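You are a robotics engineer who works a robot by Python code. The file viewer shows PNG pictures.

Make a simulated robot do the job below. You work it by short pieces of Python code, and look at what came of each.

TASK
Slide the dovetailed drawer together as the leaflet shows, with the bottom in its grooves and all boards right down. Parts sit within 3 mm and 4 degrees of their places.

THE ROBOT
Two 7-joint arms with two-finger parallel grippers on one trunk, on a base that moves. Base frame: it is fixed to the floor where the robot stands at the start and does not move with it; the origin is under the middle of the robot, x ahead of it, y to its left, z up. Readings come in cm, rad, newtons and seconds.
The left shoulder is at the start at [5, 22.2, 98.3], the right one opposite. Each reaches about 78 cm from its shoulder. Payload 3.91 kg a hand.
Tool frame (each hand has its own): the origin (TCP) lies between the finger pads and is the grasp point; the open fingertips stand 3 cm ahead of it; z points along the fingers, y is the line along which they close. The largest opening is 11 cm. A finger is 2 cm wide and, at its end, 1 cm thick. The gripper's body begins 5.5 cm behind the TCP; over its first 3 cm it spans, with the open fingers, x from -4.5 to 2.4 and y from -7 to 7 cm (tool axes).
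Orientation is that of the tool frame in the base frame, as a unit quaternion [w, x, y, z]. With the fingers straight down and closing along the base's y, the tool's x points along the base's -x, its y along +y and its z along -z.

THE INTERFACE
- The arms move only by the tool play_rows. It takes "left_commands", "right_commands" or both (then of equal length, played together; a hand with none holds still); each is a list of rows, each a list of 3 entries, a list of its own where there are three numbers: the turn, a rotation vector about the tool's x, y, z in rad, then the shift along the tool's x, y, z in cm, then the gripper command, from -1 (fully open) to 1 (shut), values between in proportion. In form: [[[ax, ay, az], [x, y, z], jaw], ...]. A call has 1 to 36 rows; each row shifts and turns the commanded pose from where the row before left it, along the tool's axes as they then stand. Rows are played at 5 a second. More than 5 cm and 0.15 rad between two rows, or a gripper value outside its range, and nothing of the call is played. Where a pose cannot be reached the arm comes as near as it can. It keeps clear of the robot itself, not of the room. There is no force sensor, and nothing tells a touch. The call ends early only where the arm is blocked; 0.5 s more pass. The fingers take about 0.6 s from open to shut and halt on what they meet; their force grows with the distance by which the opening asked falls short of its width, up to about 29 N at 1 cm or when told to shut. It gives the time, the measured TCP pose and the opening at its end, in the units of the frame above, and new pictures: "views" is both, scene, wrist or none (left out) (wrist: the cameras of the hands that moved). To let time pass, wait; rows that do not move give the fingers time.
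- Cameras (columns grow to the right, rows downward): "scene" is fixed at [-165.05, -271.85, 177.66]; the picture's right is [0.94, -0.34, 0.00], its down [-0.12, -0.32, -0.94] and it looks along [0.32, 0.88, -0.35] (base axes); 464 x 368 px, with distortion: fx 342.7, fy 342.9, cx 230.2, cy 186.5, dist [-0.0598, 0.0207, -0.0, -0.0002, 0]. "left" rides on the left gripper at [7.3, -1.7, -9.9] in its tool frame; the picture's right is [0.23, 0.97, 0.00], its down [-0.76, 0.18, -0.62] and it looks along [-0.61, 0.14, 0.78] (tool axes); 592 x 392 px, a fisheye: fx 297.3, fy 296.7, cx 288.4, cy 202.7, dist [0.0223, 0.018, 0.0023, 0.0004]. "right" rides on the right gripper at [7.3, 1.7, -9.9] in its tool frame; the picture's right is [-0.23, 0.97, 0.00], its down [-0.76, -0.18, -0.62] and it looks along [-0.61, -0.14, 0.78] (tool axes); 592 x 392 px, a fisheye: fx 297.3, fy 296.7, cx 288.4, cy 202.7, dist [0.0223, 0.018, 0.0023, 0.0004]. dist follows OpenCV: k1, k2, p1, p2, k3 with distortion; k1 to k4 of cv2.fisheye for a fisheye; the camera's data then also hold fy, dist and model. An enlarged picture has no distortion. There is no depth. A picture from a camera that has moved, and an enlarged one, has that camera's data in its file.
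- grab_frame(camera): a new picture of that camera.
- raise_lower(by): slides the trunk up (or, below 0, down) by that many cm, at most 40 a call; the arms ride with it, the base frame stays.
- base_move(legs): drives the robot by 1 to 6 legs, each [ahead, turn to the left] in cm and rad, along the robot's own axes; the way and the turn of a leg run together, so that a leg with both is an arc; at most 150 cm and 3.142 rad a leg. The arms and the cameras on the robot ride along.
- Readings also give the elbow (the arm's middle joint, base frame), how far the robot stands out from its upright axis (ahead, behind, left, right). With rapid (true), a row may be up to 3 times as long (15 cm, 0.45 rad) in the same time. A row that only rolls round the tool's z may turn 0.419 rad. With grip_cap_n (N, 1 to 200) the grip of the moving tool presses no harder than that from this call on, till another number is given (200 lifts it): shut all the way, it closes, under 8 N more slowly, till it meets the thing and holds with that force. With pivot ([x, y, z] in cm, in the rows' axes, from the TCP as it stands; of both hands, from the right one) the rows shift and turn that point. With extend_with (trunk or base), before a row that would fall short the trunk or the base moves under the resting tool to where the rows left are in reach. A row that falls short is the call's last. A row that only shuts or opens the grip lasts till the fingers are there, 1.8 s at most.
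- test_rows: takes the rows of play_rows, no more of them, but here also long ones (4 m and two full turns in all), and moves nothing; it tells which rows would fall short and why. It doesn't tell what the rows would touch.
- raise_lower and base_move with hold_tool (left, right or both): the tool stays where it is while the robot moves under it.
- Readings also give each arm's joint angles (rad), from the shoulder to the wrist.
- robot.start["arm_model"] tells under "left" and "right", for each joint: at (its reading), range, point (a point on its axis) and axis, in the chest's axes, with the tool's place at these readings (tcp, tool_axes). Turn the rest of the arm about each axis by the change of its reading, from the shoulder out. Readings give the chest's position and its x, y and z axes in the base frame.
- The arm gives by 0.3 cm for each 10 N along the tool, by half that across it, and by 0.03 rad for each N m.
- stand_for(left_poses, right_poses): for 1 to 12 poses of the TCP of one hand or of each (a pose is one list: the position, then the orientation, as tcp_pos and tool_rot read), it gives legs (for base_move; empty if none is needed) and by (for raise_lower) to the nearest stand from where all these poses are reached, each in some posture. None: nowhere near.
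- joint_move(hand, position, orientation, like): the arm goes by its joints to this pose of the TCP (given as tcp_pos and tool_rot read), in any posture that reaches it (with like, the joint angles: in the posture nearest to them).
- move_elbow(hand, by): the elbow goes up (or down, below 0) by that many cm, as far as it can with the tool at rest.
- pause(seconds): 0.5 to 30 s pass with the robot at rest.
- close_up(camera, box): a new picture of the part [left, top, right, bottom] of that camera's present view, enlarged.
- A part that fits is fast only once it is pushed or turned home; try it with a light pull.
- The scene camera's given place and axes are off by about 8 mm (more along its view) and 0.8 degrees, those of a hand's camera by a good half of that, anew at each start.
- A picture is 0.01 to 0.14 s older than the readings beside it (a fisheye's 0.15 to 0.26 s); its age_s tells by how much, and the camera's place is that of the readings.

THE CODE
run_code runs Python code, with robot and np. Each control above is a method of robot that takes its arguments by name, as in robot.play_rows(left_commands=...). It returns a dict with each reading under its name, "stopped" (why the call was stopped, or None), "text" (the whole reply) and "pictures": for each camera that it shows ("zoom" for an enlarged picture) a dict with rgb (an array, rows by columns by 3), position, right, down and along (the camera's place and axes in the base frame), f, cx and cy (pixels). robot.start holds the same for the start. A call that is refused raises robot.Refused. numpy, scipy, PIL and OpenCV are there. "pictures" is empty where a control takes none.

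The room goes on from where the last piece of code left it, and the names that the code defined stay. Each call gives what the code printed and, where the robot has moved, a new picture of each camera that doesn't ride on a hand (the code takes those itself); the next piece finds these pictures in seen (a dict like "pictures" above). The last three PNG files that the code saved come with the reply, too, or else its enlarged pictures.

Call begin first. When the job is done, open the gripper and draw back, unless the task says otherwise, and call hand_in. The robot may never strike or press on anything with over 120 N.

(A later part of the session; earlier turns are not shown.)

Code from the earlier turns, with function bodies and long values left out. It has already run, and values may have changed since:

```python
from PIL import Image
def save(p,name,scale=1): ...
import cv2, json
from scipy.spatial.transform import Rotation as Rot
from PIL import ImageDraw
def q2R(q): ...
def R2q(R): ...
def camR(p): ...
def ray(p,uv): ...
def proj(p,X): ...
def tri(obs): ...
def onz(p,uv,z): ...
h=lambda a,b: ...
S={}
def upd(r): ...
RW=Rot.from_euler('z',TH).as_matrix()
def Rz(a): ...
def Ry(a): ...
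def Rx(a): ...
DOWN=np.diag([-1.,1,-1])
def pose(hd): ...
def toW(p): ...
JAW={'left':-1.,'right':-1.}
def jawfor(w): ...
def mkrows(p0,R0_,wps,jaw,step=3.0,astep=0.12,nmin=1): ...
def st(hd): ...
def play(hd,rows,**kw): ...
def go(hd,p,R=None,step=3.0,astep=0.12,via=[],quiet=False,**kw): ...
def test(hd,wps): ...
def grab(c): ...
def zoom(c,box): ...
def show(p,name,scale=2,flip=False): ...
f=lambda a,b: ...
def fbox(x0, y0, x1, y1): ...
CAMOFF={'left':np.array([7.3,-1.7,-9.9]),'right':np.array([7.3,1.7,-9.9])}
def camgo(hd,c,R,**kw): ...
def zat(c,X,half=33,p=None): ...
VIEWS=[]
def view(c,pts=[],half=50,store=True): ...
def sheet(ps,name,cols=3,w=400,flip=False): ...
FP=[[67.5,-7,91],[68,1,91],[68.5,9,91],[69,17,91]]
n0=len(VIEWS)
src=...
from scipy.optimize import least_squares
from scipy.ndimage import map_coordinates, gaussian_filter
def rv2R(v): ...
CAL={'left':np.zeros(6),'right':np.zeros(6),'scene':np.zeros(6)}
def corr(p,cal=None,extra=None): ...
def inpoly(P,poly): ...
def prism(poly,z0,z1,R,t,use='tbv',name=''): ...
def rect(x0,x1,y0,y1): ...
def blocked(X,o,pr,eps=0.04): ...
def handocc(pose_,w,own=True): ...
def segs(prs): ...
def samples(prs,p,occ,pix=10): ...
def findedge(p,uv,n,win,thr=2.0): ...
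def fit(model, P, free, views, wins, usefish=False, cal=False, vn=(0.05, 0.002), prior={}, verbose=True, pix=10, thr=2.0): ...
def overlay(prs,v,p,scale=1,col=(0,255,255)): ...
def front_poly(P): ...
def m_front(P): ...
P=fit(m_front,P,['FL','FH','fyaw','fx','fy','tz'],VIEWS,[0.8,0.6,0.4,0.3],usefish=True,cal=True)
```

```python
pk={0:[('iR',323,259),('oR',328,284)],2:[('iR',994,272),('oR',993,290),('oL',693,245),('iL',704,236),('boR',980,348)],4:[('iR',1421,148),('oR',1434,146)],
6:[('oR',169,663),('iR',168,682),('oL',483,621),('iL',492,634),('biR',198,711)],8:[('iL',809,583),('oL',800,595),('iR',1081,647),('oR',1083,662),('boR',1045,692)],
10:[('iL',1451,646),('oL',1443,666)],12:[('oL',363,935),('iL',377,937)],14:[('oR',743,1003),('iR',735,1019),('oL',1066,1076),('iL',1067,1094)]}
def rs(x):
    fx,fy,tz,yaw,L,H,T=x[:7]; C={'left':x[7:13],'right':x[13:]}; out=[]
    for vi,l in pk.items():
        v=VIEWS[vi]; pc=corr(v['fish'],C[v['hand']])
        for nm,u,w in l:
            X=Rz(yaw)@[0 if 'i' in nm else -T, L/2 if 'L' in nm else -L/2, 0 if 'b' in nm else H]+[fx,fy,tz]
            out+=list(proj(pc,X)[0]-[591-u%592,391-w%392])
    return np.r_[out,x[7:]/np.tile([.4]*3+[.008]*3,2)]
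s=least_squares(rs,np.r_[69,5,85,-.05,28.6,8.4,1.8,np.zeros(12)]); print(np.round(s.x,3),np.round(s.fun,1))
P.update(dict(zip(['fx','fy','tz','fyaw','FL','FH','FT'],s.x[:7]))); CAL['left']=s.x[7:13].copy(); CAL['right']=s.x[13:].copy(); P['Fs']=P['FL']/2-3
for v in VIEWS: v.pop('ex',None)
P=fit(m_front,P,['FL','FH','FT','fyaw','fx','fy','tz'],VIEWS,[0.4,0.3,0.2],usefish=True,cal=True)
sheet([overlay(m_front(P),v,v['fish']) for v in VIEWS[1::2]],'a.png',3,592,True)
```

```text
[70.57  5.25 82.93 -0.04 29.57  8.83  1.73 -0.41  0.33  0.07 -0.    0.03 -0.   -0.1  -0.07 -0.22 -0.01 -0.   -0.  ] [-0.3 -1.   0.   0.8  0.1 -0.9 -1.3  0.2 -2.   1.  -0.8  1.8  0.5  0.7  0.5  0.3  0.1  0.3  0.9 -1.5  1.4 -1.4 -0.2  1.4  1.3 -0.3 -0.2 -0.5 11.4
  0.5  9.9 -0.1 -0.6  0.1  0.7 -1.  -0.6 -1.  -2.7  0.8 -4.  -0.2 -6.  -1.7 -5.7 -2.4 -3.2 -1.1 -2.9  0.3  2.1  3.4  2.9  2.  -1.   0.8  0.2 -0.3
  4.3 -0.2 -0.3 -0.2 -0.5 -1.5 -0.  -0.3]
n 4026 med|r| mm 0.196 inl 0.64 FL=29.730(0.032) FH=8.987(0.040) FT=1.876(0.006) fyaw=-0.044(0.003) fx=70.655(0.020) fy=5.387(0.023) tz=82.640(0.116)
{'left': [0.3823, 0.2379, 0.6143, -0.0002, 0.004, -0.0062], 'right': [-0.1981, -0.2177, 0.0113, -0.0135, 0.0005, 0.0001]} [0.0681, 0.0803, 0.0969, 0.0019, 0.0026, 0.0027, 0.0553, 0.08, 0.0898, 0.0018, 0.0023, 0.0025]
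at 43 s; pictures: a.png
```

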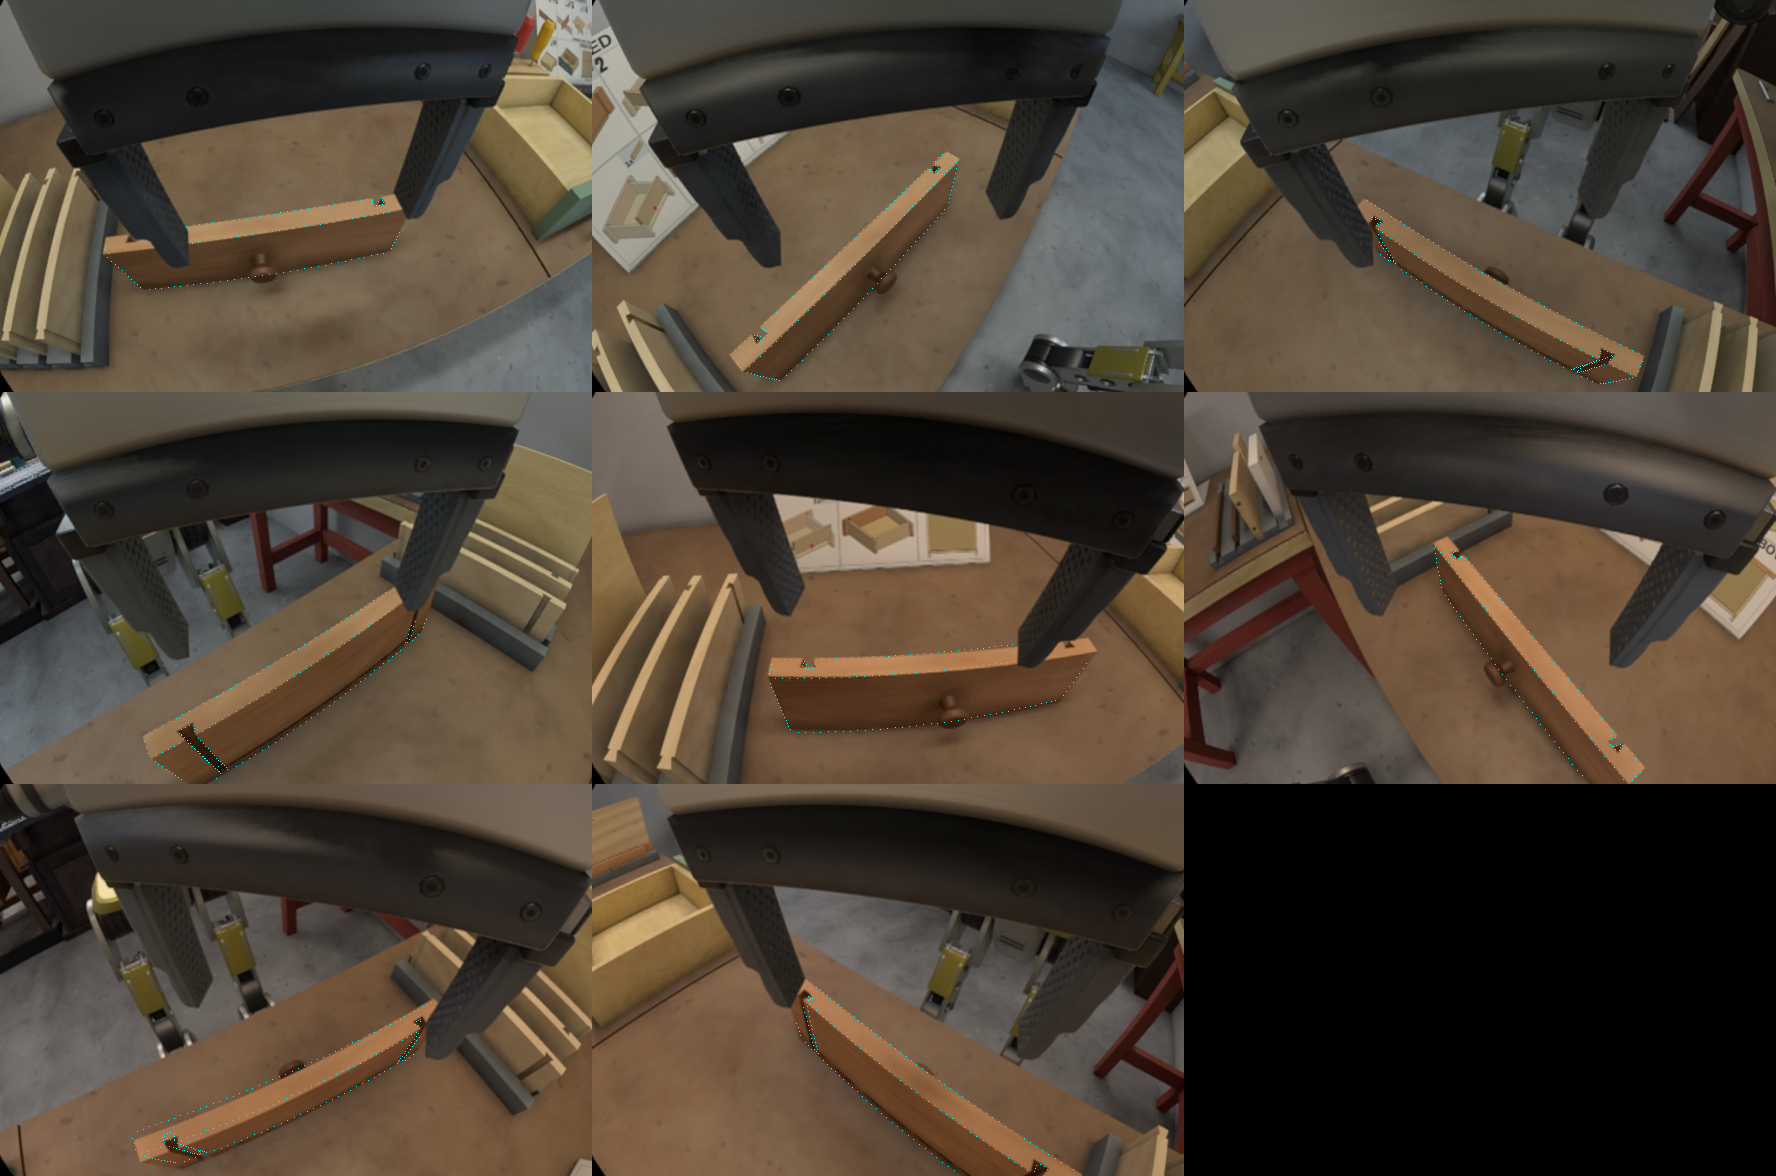

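```python
for v in VIEWS: print(v['hand'],v['t'],np.round(v['ex'],3), [np.round(p['position']-v['fish']['position'],2).tolist() for p in v['pics'][:1]], np.round(v['fish']['position']-v['pose'][0]-v['pose'][1]@CAMOFF[v['hand']],2))
allf=['FL','FH','FT','fyaw','fx','fy','tz','Fs','Fd','Fn','Fw']
P=fit(m_front,P,allf,VIEWS,[0.4,0.25,0.15,0.08,0.05],cal=True,pix=14)
for v in VIEWS: print(v['hand'],v['t'],np.round(v['ex'][:3],2),np.round(v['ex'][3:]*1000,1))
sheet([overlay(m_front(P),v,v['pics'][-1]) for v in VIEWS[8:]],'a.png',4,450,True)
```

```text
right 11.1 [ 0.03 -0.03 -0.01  0.   -0.    0.01] [[0.0, 0.0, 0.0]] [ 0.15 -0.03  0.07]
right 12.5 [-0.01  0.03  0.03 -0.   -0.    0.  ] [[0.0, 0.0, 0.0]] [-0.02 -0.17  0.15]
right 14.0 [ 0.   -0.03  0.01  0.   -0.    0.  ] [[0.0, 0.0, 0.0]] [-0.01 -0.04  0.14]
right 16.3 [ 0.04  0.04  0.06 -0.01  0.01 -0.  ] [[0.0, 0.0, 0.0]] [-0.02 -0.06 -0.04]
right 18.4 [-0.05 -0.02  0.01  0.   -0.   -0.  ] [[0.0, 0.0, 0.0]] [ 0.16 -0.01  0.08]
right 20.2 [ 0.01 -0.   -0.04  0.    0.   -0.  ] [[0.0, 0.0, 0.0]] [0.02 0.07 0.02]
right 21.9 [ 0.    0.01 -0.07  0.   -0.   -0.  ] [[0.0, 0.0, 0.0]] [-0.03 -0.05 -0.02]
right 23.4 [-0.03  0.    0.   -0.   -0.   -0.  ] [[0.0, 0.0, 0.0]] [ 0.06 -0.16  0.15]
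left 30.8 [ 0.05 -0.05  0.01  0.    0.   -0.  ] [[0.0, 0.0, 0.0]] [ 0.12 -0.07  0.09]
left 32.3 [ 0.02 -0.01 -0.01  0.    0.   -0.  ] [[0.0, 0.0, 0.0]] [ 0.2  -0.04 -0.08]
left 34.0 [-0.05  0.02  0.01  0.   -0.   -0.  ] [[0.0, 0.0, 0.0]] [ 0.04 -0.18  0.09]
left 35.8 [ 0.02 -0.05  0.01  0.   -0.    0.  ] [[0.0, 0.0, 0.0]] [ 0.16 -0.15  0.09]
left 37.7 [ 0.   -0.   -0.01  0.   -0.    0.  ] [[0.0, 0.0, 0.0]] [ 0.14 -0.15 -0.08]
left 39.4 [ 0.01 -0.03 -0.04  0.    0.    0.  ] [[0.0, 0.0, 0.0]] [-0.03 -0.07  0.12]
left 41.2 [-0.02  0.04  0.02 -0.    0.   -0.01] [[0.0, 0.0, 0.0]] [ 0.31 -0.21  0.04]
left 42.7 [-0.03  0.09  0.01 -0.   -0.    0.  ] [[0.0, 0.0, 0.0]] [ 0.24 -0.05 -0.05]
n 6040 med|r| mm 0.035 inl 0.95 FL=29.957(0.095) FH=9.034(0.032) FT=1.879(0.006) fyaw=-0.050(0.002) fx=70.665(0.017) fy=5.351(0.018) tz=82.232(0.092) Fs=11.894(0.038) Fd=0.935(0.004) Fn=0.808(0.005) Fw=1.342(0.009)
{'left': [0.3972, -0.0174, 0.7275, -0.002, -0.0002, -0.002], 'right': [-0.1196, -0.4284, 0.0239, -0.0126, -0.0062, 0.0038]} [0.0343, 0.0608, 0.1025, 0.0009, 0.0015, 0.0018, 0.0343, 0.06, 0.1048, 0.0009, 0.0015, 0.0017]
right 11.1 [-0.02 -0.06 -0.05] [-2.7 -3.9  8.7]
right 12.5 [-0.01  0.08  0.1 ] [ 1.8 -3.1  2.8]
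right 14.0 [-0.01 -0.03 -0.02] [ 4.4 -5.4  7. ]
right 16.3 [-0.02 -0.05  0.08] [-6.4 10.2 -7.2]
right 18.4 [ 0.01 -0.    0.01] [ 0.6 -2.1 -5.7]
right 20.2 [ 0.06  0.03 -0.07] [-0.4  3.  -3.5]
right 21.9 [ 0.01  0.02 -0.06] [ 0.8  2.3 -1.3]
right 23.4 [-0.03  0.01  0.  ] [ 1.4 -1.4 -0.6]
left 30.8 [ 0.05 -0.01 -0.04] [ 3.8  4.5 -1.3]
left 32.3 [ 0.06 -0.03 -0.  ] [ 0.7  4.5 -3.4]
left 34.0 [-0.   -0.02  0.06] [-7.9 -3.1 -3.4]
left 35.8 [-0.02 -0.01 -0.01] [ 4.1 -1.4  8.1]
left 37.7 [-0.01  0.   -0.  ] [-0.1  0.   0.1]
left 39.4 [-0.03 -0.02 -0.  ] [ 1.  -2.2  0.8]
left 41.2 [-0.03  0.06 -0.02] [ 0.6  2.4 -6.2]
left 42.7 [-0.02  0.03  0.03] [-2.3 -4.8  5.3]
at 43 s; pictures: a.png
```

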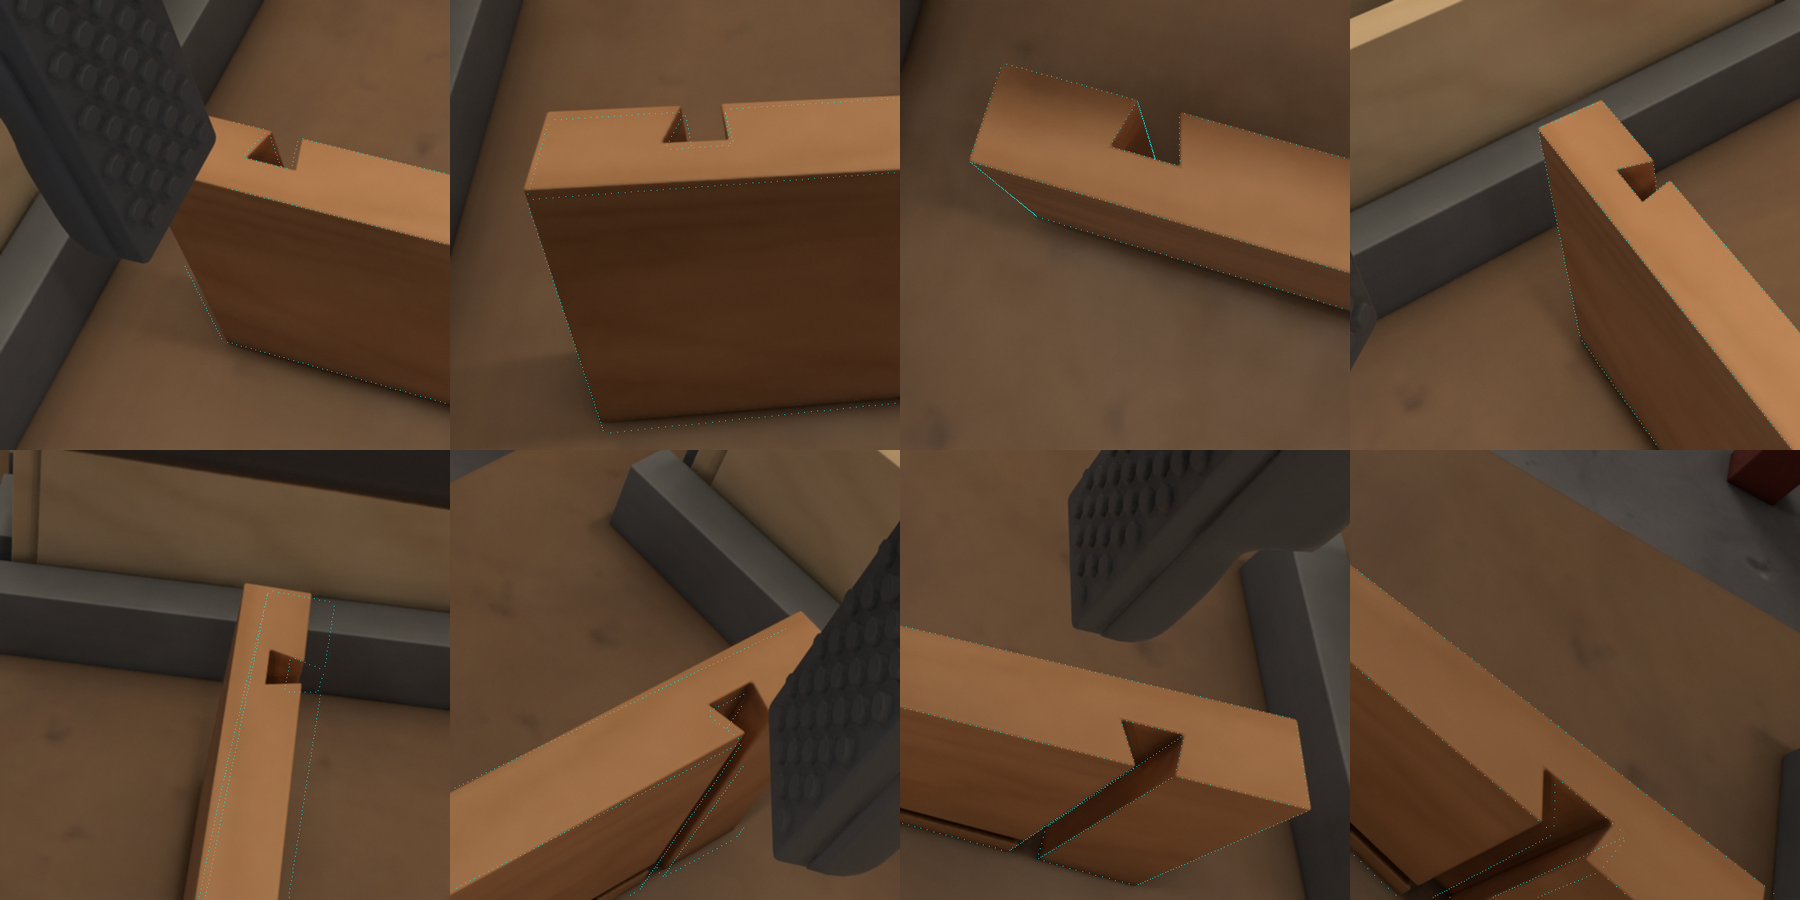

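```python
for i,v in enumerate(VIEWS):
    fit(m_front,P,[],[v],[0.9,0.6,0.4,0.25,0.15],usefish=True,vn=(0.4,0.02),verbose=False)
    fit(m_front,P,[],[v],[0.3,0.15,0.08,0.05],vn=(0.4,0.02),pix=14)
    print(i,v['hand'],np.round(v['ex'][:3],2),np.round(v['ex'][3:]*1000,1))
sheet([overlay(m_front(P),v,v['fish']) for v in VIEWS[8:]],'a.png',3,592,True)
```

```text
n 235 med|r| mm 0.033 inl 0.98 
0 right [ 0.04 -0.09 -0.14] [-4.9 -6.5  8.1]
n 349 med|r| mm 0.027 inl 0.97 
1 right [-0.08  0.18  0.24] [ 5.8 -1.2  3.1]
n 352 med|r| mm 0.051 inl 0.98 
2 right [ 0.03 -0.01 -0.04] [ 4.8 -6.6  6.8]
n 531 med|r| mm 0.016 inl 0.96 
3 right [-0.38  0.18  0.27] [-2.  18.4 -5.4]
n 509 med|r| mm 0.035 inl 1.00 
4 right [0.06 0.08 0.09] [ 4.5 -3.2 -7. ]
n 497 med|r| mm 0.025 inl 0.99 
5 right [ 0.18  0.09 -0.08] [ 0.9 -0.1 -4.7]
n 550 med|r| mm 0.049 inl 0.96 
6 right [-0.11 -0.03 -0.12] [-1.8  5.9 -0.2]
n 446 med|r| mm 0.018 inl 0.97 
7 right [-0.02  0.07  0.03] [ 4.  -1.6 -1.6]
n 365 med|r| mm 0.033 inl 0.97 
8 left [ 0.05 -0.05 -0.17] [ 1.3  6.8 -1.3]
n 345 med|r| mm 0.068 inl 0.98 
9 left [-0.2   0.06 -0.21] [  1.9  13.3 -18.8]
n 433 med|r| mm 0.039 inl 0.98 
10 left [ 0.07 -0.03  0.12] [-7.5 -5.9 -4.5]
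n 540 med|r| mm 0.021 inl 0.98 
11 left [0.12 0.16 0.02] [ 8.9 -5.   7.9]
n 403 med|r| mm 0.027 inl 1.00 
12 left [-0.55 -0.05 -0.16] [-8.1  4.6 57.7]
n 482 med|r| mm 0.042 inl 0.98 
13 left [ 0.36  0.05 -0.15] [ -1.9 -17.5  25.4]
n 554 med|r| mm 0.029 inl 0.94 
14 left [-0.09  0.07  0.  ] [ 1.8  4.3 -5.6]
n 444 med|r| mm 0.020 inl 0.97 
15 left [-0.02  0.22 -0.05] [  8.8 -10.9   5.8]
at 43 s; pictures: a.png
```

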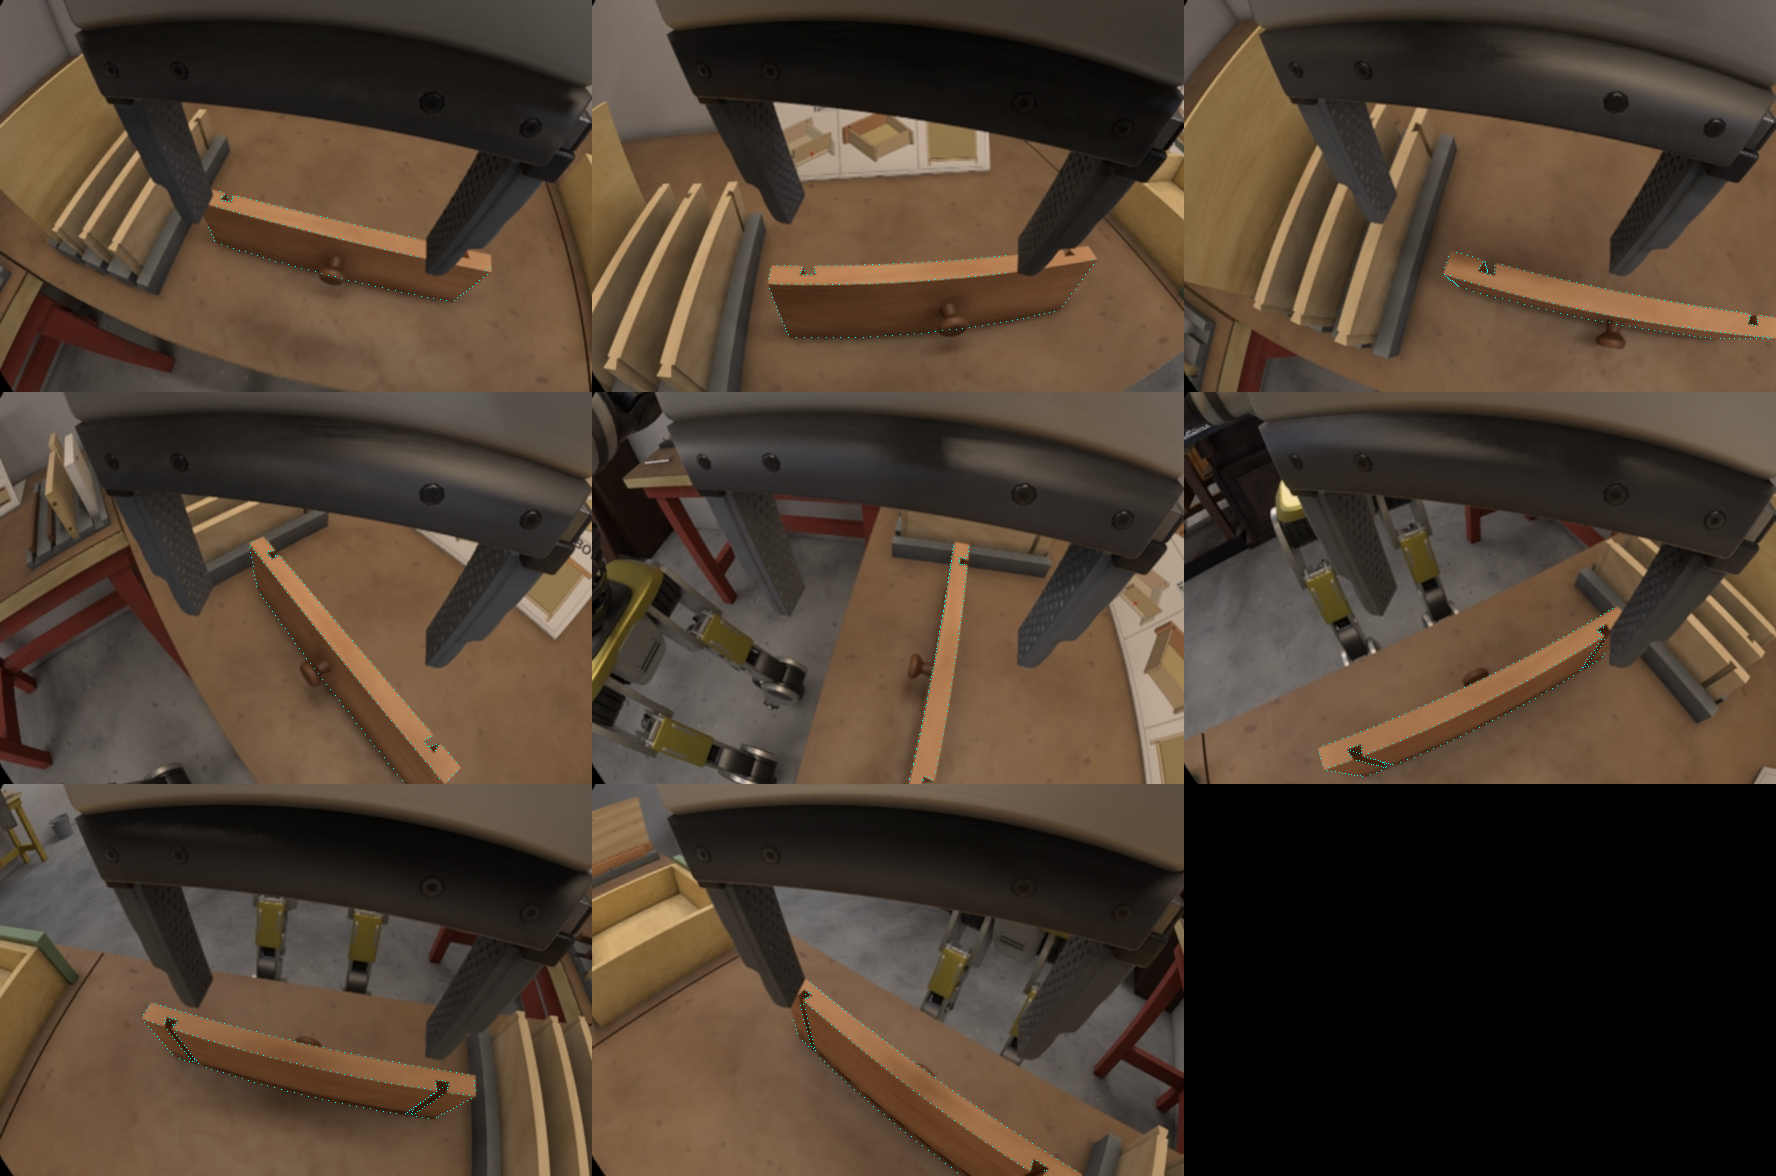

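```python
def wait(s=0.6): upd(robot.pause(seconds=s))
OLD=VIEWS; VIEWS=[]
FP=[[69.2,-7,88],[69.6,1,88],[70,9,88],[70.4,17,88]]
for c,R in [([82,12,109],Rz(3.6)@Ry(-0.2)@DOWN),([81,8,112],Rz(3.1)@DOWN),([78,2,113],Rz(2.4)@DOWN),([69,-7,115],Rz(1.57)@DOWN),([61,-3,113],Rz(0.7)@DOWN),([68,13,112],Ry(0.25)@DOWN),([55,14,108],Rz(-0.4)@Ry(-0.3)@DOWN),([56,5,113],DOWN),([52,4,103],Ry(-0.6)@DOWN)]:
    r=camgo('left',c,R,quiet=True); p0=pose('left'); wait(); print(pose('left')[0]-p0[0],Rot.from_matrix(pose('left')[1]@p0[1].T).as_rotvec()*1000); view('left',FP)
    if r['stopped']: break
go('left',[56,30,118],DOWN,via=[([58,15,114],DOWN)])
```

```text
[0.02 0.02 0.02] [-0.96 -2.5   2.2 ]
[ 0.01  0.01 -0.02] [-0.24  1.98  1.98]
[-0.03  0.    0.02] [-0.46 -1.95  2.71]
[0.01 0.   0.03] [ 0.39 -2.8   0.  ]
[0.01 0.   0.  ] [0.01 0.   1.95]
[ 0.   -0.16 -0.02] [ 0.55 -2.18  2.21]
[-0.01  0.03 -0.01] [-1.96  0.42  0.37]
[-0.02 -0.02  0.01] [-1.43 -4.24 -1.98]
[0.02 0.01 0.02] [-0.59 -0.08  1.89]
left p [ 55.78  29.83 118.11] rot [0.005, -0.003, -0.002] w 11.0 q [2.473, 1.025, -1.859, 1.758, -1.019, 1.967, -2.374] elb [ 36.03  46.76 124.96] stop None
at 65 s; pictures: scene, 191_zoom.png, 192_zoom.png, 193_zoom.png
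```

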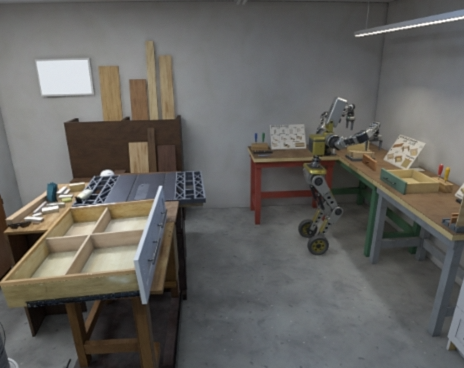

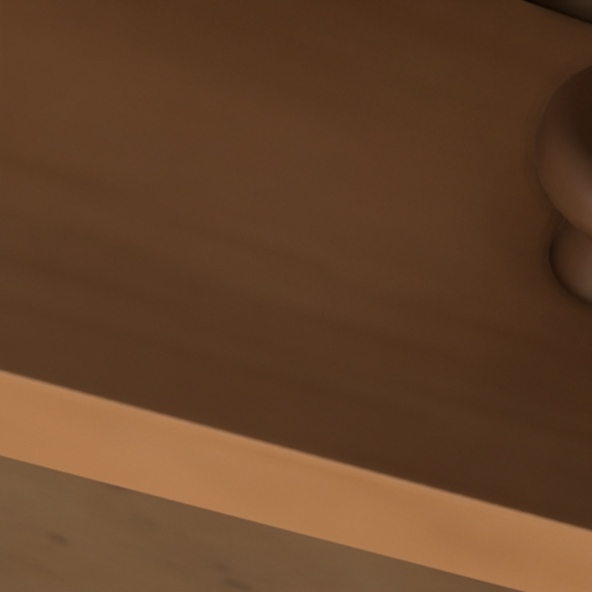

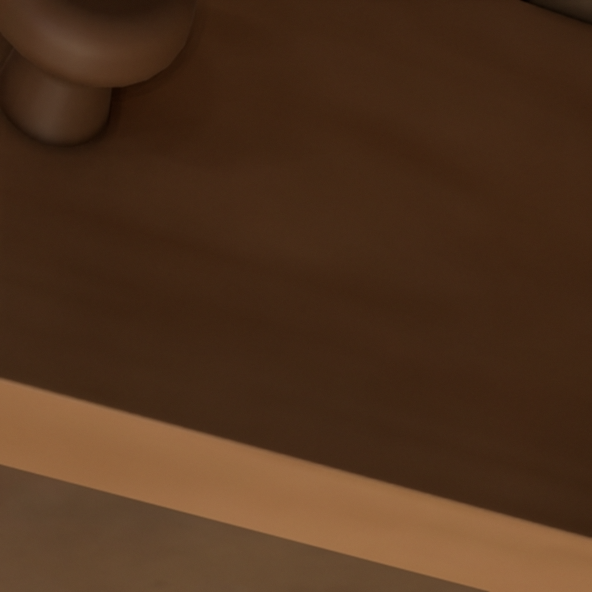

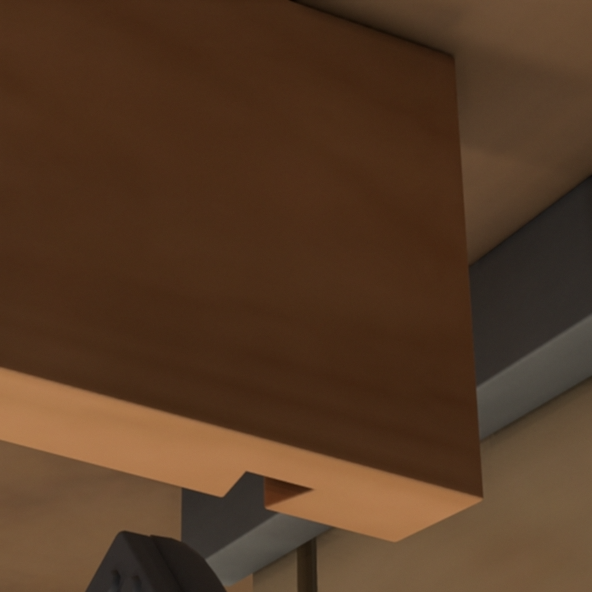

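```python
for c,R in [([69,14,115],Rz(-1.57)@DOWN),([78,10,113],Rz(-2.4)@DOWN),([81,0,112],Rz(-3.1)@DOWN),([82,-4,109],Rz(-3.6)@Ry(-0.2)@DOWN),([76,8,114],Rz(-2.0)@DOWN),([61,12,113],Rz(-0.7)@DOWN),([56,5,112],DOWN),([52,2,103],Ry(-0.6)@DOWN),([55,-6,107],Rz(0.4)@Ry(-0.35)@DOWN),([68,-2,111],Ry(0.3)@DOWN)]:
    r=camgo('right',c,R,quiet=True); wait(); view('right',FP)
    if r['stopped']: break
go('right',[55,-25,110],Rz(-1.0)@DOWN)
P=fit(m_front,P,['FL','FH','FT','fyaw','fx','fy','tz'],VIEWS,[0.6,0.4,0.3,0.2],usefish=True,cal=True)
P=fit(m_front,P,allf,VIEWS,[0.3,0.15,0.08,0.05],cal=True,pix=14)
for v in VIEWS: print(v['hand'],v['t'],np.round(v['ex'][:3],2),np.round(v['ex'][3:]*1000,1), np.round((v['fish']['position']-v['pose'][0])@v['pose'][1]-CAMOFF[v['hand']],2))
```

```text
right p [ 54.99 -25.19 110.21] rot [0.003, -0.004, -0.999] w 11.02 q [2.442, 1.047, -1.991, 2.026, -1.051, 1.709, -1.211] elb [ 36.58 -46.53 124.37] stop None
n 5473 med|r| mm 0.085 inl 0.88 FL=29.964(0.026) FH=9.221(0.027) FT=1.891(0.005) fyaw=-0.048(0.003) fx=70.622(0.017) fy=5.386(0.019) tz=81.914(0.072)
{'left': [0.4477, 0.0215, 0.7882, 0.0014, 0.004, -0.0081], 'right': [0.0513, -0.3503, 0.1127, -0.0097, -0.0107, 0.0056]} [0.0574, 0.0582, 0.0544, 0.0016, 0.0023, 0.002, 0.0467, 0.0572, 0.0552, 0.0015, 0.002, 0.002]
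n 8876 med|r| mm 0.029 inl 0.99 FL=29.814(0.096) FH=9.129(0.030) FT=1.869(0.006) fyaw=-0.049(0.002) fx=70.590(0.013) fy=5.369(0.015) tz=81.919(0.064) Fs=11.839(0.038) Fd=0.931(0.004) Fn=0.801(0.004) Fw=1.345(0.008)
{'left': [0.3809, -0.0979, 0.9265, 0.0014, 0.0044, -0.0069], 'right': [-0.0468, -0.4554, 0.2877, -0.0088, -0.0095, 0.0074]} [0.0301, 0.0427, 0.0792, 0.0007, 0.0014, 0.0014, 0.0276, 0.0412, 0.0814, 0.0007, 0.0013, 0.0014]
left 44.0 [-0.09 -0.07  0.08] [-1.3 -2.8 -1.5] [ 0.2   0.21 -0.06]
left 45.9 [-0.01  0.01  0.06] [-2.4 -1.3 -0.5] [0.1  0.02 0.03]
left 48.1 [ 0.01 -0.    0.03] [-0.8  0.5  1.6] [0.12 0.01 0.  ]
left 50.5 [0.04 0.02 0.05] [-1.6  1.   1.1] [ 0.1  -0.18  0.02]
left 53.0 [ 0.02  0.01 -0.06] [1.5 0.9 1.4] [ 0.07 -0.2   0.03]
left 55.4 [-0.   -0.02 -0.  ] [-1.5 -0.2  0.2] [-0.02 -0.18  0.08]
left 57.7 [-0.01 -0.04 -0.06] [ 2.5 -0.8 -1.2] [-0.08 -0.05  0.09]
left 59.7 [ 0.04  0.08 -0.09] [ 0.6  2.3 -0.5] [-0.1  -0.21  0.17]
left 61.9 [0.01 0.01 0.01] [ 3.1  0.5 -0.9] [ 0.09 -0.25  0.09]
right 68.5 [-0.1   0.04 -0.02] [-1.3  0.7  1.5] [-0.15 -0.02  0.02]
right 70.9 [ 0.05 -0.11  0.  ] [-1.7  0.3  0.8] [-0.    0.09  0.04]
right 73.0 [ 0.    0.05 -0.09] [ 0.3 -0.4 -0.1] [0.04 0.03 0.22]
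right 75.2 [ 0.02 -0.04 -0.05] [-1.5  1.2  0.5] [ 0.01 -0.01  0.01]
right 79.0 [ 0.05 -0.07  0.02] [-0.2  0.8  0.2] [-0.11  0.06 -0.08]
right 82.1 [ 0.02  0.04 -0.01] [ 0.3  1.5 -0.7] [ 0.11 -0.27  0.04]
right 84.3 [0.   0.12 0.06] [ 1.4 -0.9  0.4] [ 0.18 -0.06  0.02]
right 86.4 [-0.04 -0.02  0.04] [ 3.4 -1.8 -1.8] [-0.08  0.03 -0.13]
right 88.1 [-0.01  0.04  0.01] [ 0.2 -0.8 -0.6] [ 0.15 -0.12  0.03]
right 90.5 [ 0.01 -0.06  0.04] [-1.3 -1.1 -0.1] [ 0.01 -0.11 -0.11]
at 93 s; pictures: scene, 261_zoom.png, 262_zoom.png, 263_zoom.png
```

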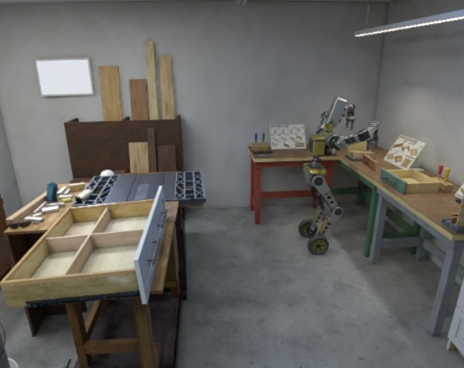

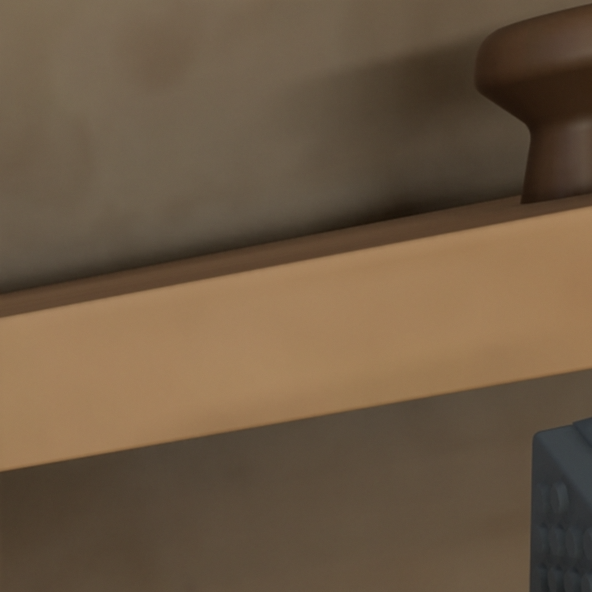

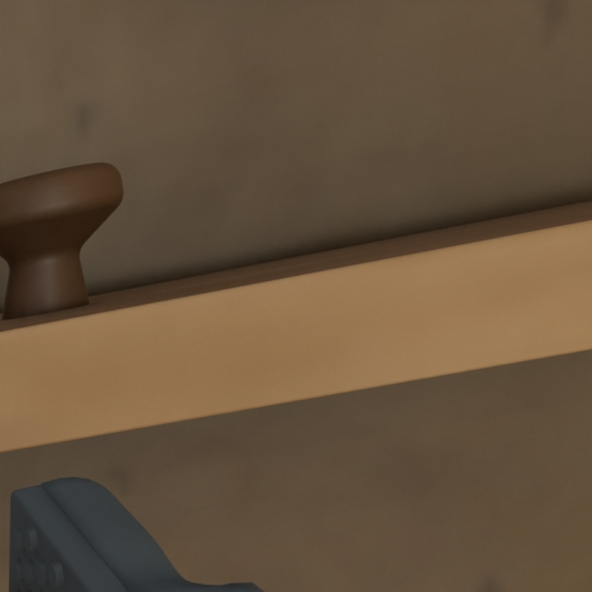

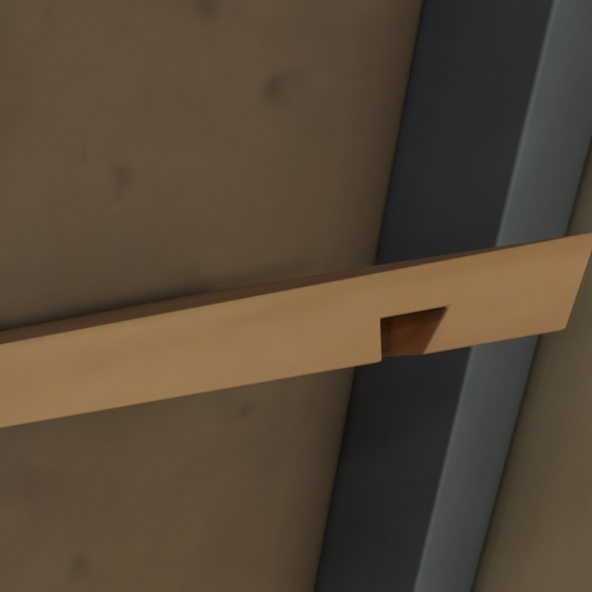

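```python
CMD={h_:pose(h_) for h_ in('left','right')}
CMD['left']=(np.array([56,30,118.]),DOWN.copy()); CMD['right']=(np.array([55,-25,110.]),Rz(-1.0)@DOWN)
LOG={'left':[],'right':[]}
def err(hd):
    p,R=pose(hd); return np.r_[p-CMD[hd][0],Rot.from_matrix(R@CMD[hd][1].T).as_rotvec()*1000]
def st(hd):
    p,R=pose(hd); e=err(hd)
    print(hd,'p',p,'err',e[:3],np.round(e[3:],0),'w',S[hd+'_width'],'q',np.round(S[hd+'_joint angles'],2),'elb',np.round(RW.T@np.array(S[hd+'_elbow'])),'' if not S.get('stopped') else 'STOP '+str(S['stopped']))
def go(hd,p=None,R=None,step=3.0,astep=0.12,via=[],quiet=False,nmin=1,**kw):
    p0,R0_=CMD[hd]
    if R is None: R=R0_
    if p is None: p=p0
    r=play(hd,mkrows(p0,R0_,list(via)+[(p,R)],JAW[hd],step,astep,nmin),**kw)
    if r['stopped']: CMD[hd]=pose(hd); st(hd); raise RuntimeError('stopped')
    CMD[hd]=(np.array(p,float),R.copy()); LOG[hd].append(err(hd))
    if not quiet: st(hd)
    return r
def tiny(): Image.new('RGB',(8,8)).save('t.png')
for v in (VIEWS[0],VIEWS[-1]):
    t,R=v['pose']; X=np.array([[x,y,3] for y in(5.5,-5.5) for x in(1,-1)])@R.T+t
    for pc in (v['fish'],corr(v['fish'])): print(v['hand'],np.round((np.array([591,391])-proj(pc,X))*2+0.5).tolist())
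RV=[]
RP=[[62,27,90],[62,34,90],[72,30,90],[83,27,90],[83,34,90]]
for c,R in [([54,29,118],DOWN),([66,30,120],Ry(0.2)@DOWN)]:
    camgo('left',c,R); wait(); RV.append(view('left',RP,50,False))
show(RV[0]['fish'],'a.png',2,True); sheet(RV[1]['pics'],'b.png',3,592,True)
```

```text
left [[404.0, 449.0], [432.0, 390.0], [827.0, 535.0], [829.0, 465.0]]
left [[408.0, 447.0], [438.0, 385.0], [858.0, 540.0], [859.0, 467.0]]
right [[390.0, 542.0], [387.0, 472.0], [814.0, 455.0], [785.0, 396.0]]
right [[378.0, 534.0], [376.0, 463.0], [811.0, 442.0], [781.0, 383.0]]
left p [ 61.34  30.37 108.17] err [ 0.04 -0.33  0.07] [ 6. -3. -2.] w 11.0 q [ 2.25  1.04 -1.95  1.78 -1.2   1.72 -2.45] elb [ 39.  47. 122.] 
left p [ 71.08  31.48 108.97] err [-0.1  -0.22  0.12] [ 6. -1. -4.] w 11.0 q [ 2.06  0.64 -1.96  1.03 -1.14  1.88 -2.8 ] elb [ 47.  39. 123.]
at 97 s; pictures: scene, a.png, b.png
```

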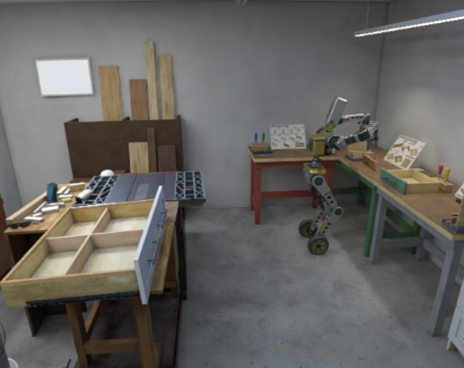

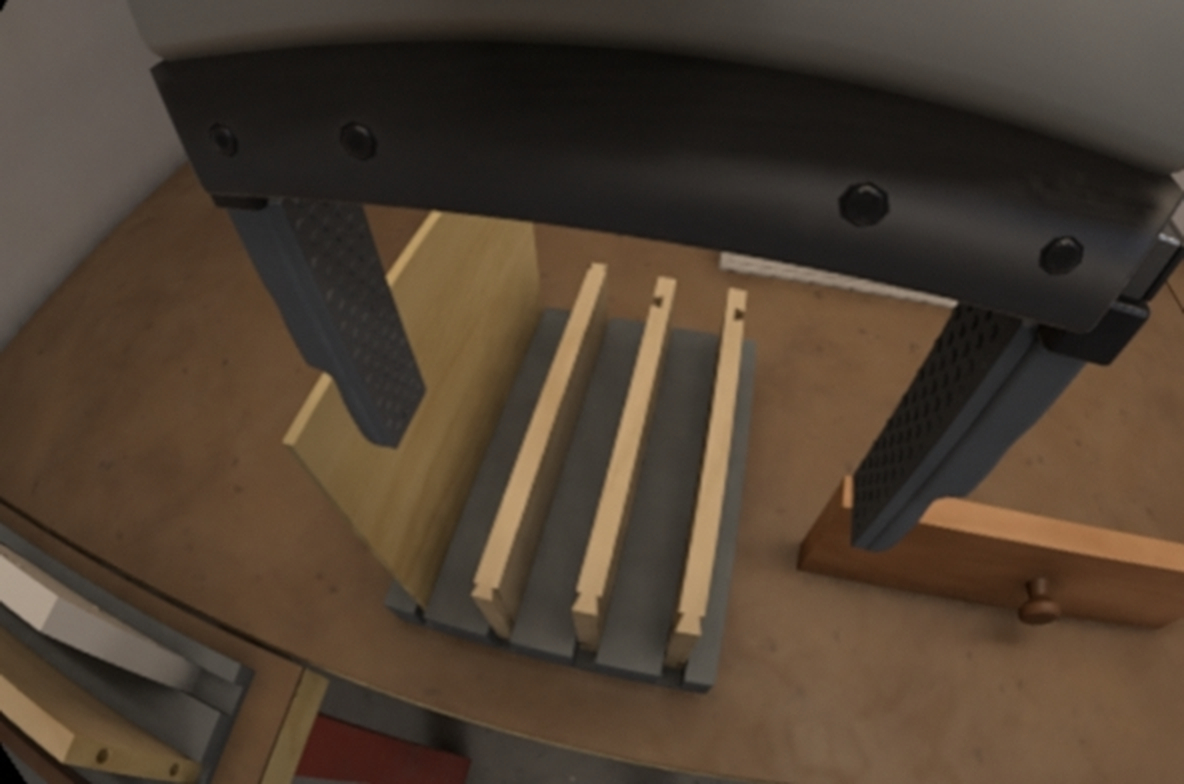

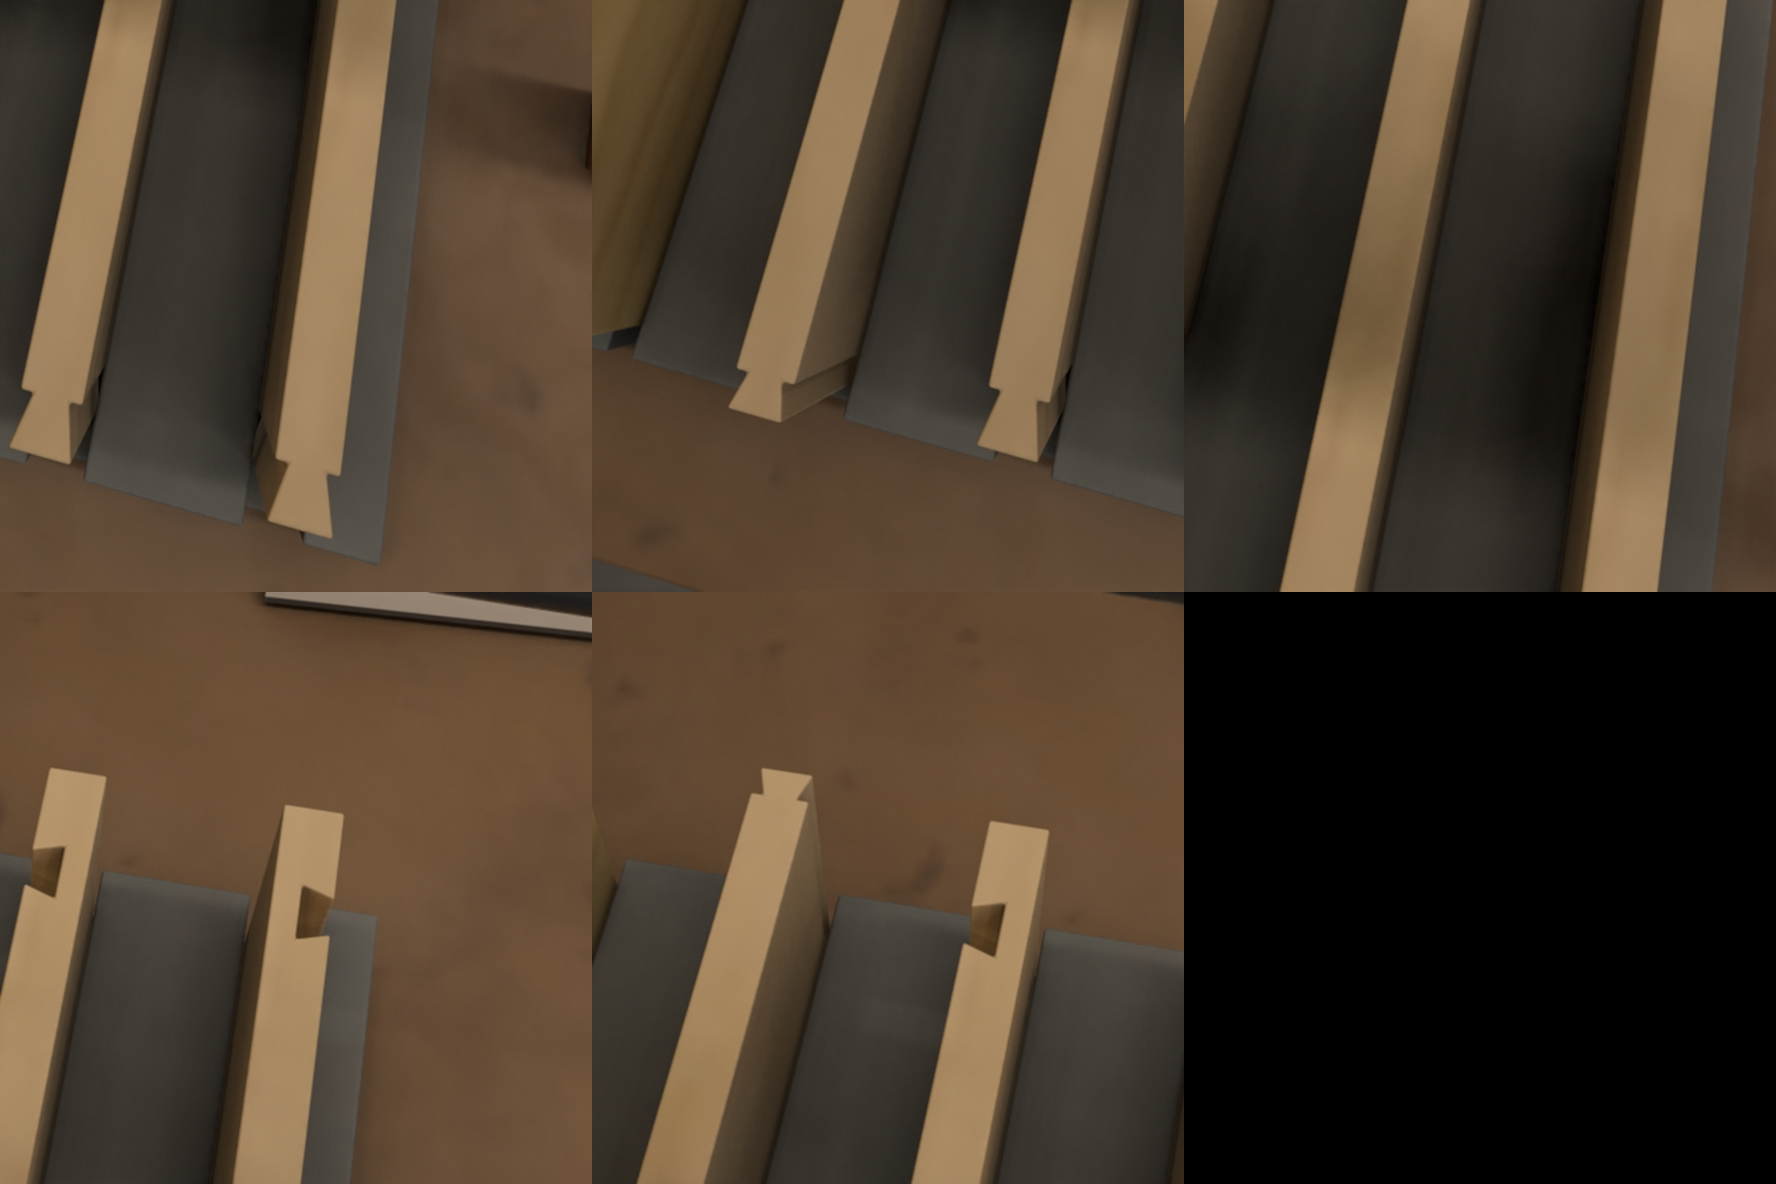

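```python
c0=corr(RV[0]['fish']); cz=[corr(p) for p in RV[1]['pics']]
g=lambda a,b:(591-a%592,591-b%592)
E={}
for nm,a,k,b in [('s1t',(686,634),0,(300,529)),('s2t',(584,613),0,(40,455)),('bt',(486,596),1,(755,414)),('s1f',(737,290),3,(314,809)),('s2f',(666,279),3,(78,772)),('bf',(600,264),4,(786,772))]:
    E[nm],e=tri([(c0,f(*a)),(cz[k],g(*b))]); print(nm,E[nm],e)
RP=[[62,28,88],[62,35,88],[73,30,88],[84,28,88],[84,35,88]]
for c,R in [([74,12,112],Rz(1.57)@Ry(-0.15)@DOWN),([87,20,116],Rz(2.3)@DOWN),([58,16,110],Rz(0.7)@Ry(-0.2)@DOWN),([47,28,104],Ry(-0.55)@DOWN)]:
    camgo('left',c,R); wait(); RV.append(view('left',RP,50,False))
sheet([v['fish'] for v in RV[2:]],'a.png',2,888,True)
```

```text
s1t [61.58 27.19 90.62] [0.01, 0.01]
s2t [61.54 31.93 90.63] [0.04, 0.04]
bt [61.07 36.53 90.96] [0.13, 0.13]
s1f [84.37 27.38 90.62] [0.03, 0.03]
s2f [84.39 32.19 90.5 ] [0.01, 0.01]
bf [84.57 36.88 90.76] [0.08, 0.08]
left p [ 72.12  20.48 103.28] err [-0.19 -0.22 -0.02] [-0.  2. -1.] w 11.0 q [ 2.12  0.46 -2.16  1.33 -1.13  1.5  -0.88] elb [ 49.  34. 126.] 
left p [ 80.71  23.99 106.24] err [-0.16 -0.32  0.14] [-1. -4. -3.] w 11.0 q [ 1.95  0.28 -2.14  0.61 -1.    1.63 -0.61] elb [ 52.  29. 122.] 
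left p [ 63.78  23.04 101.84] err [-0.1  -0.13  0.09] [ 8. -3.  1.] w 11.0 q [ 2.27  0.79 -2.16  1.92 -1.35  1.39 -1.46] elb [ 43.  42. 126.] 
left p [58.23 29.54 99.51] err [-0.17 -0.16  0.13] [ 5. -1. -1.] w 11.0 q [ 2.27  1.44 -2.14  2.41 -1.89  1.28 -2.13] elb [ 30.  52. 115.]
at 110 s; pictures: scene, a.png
```

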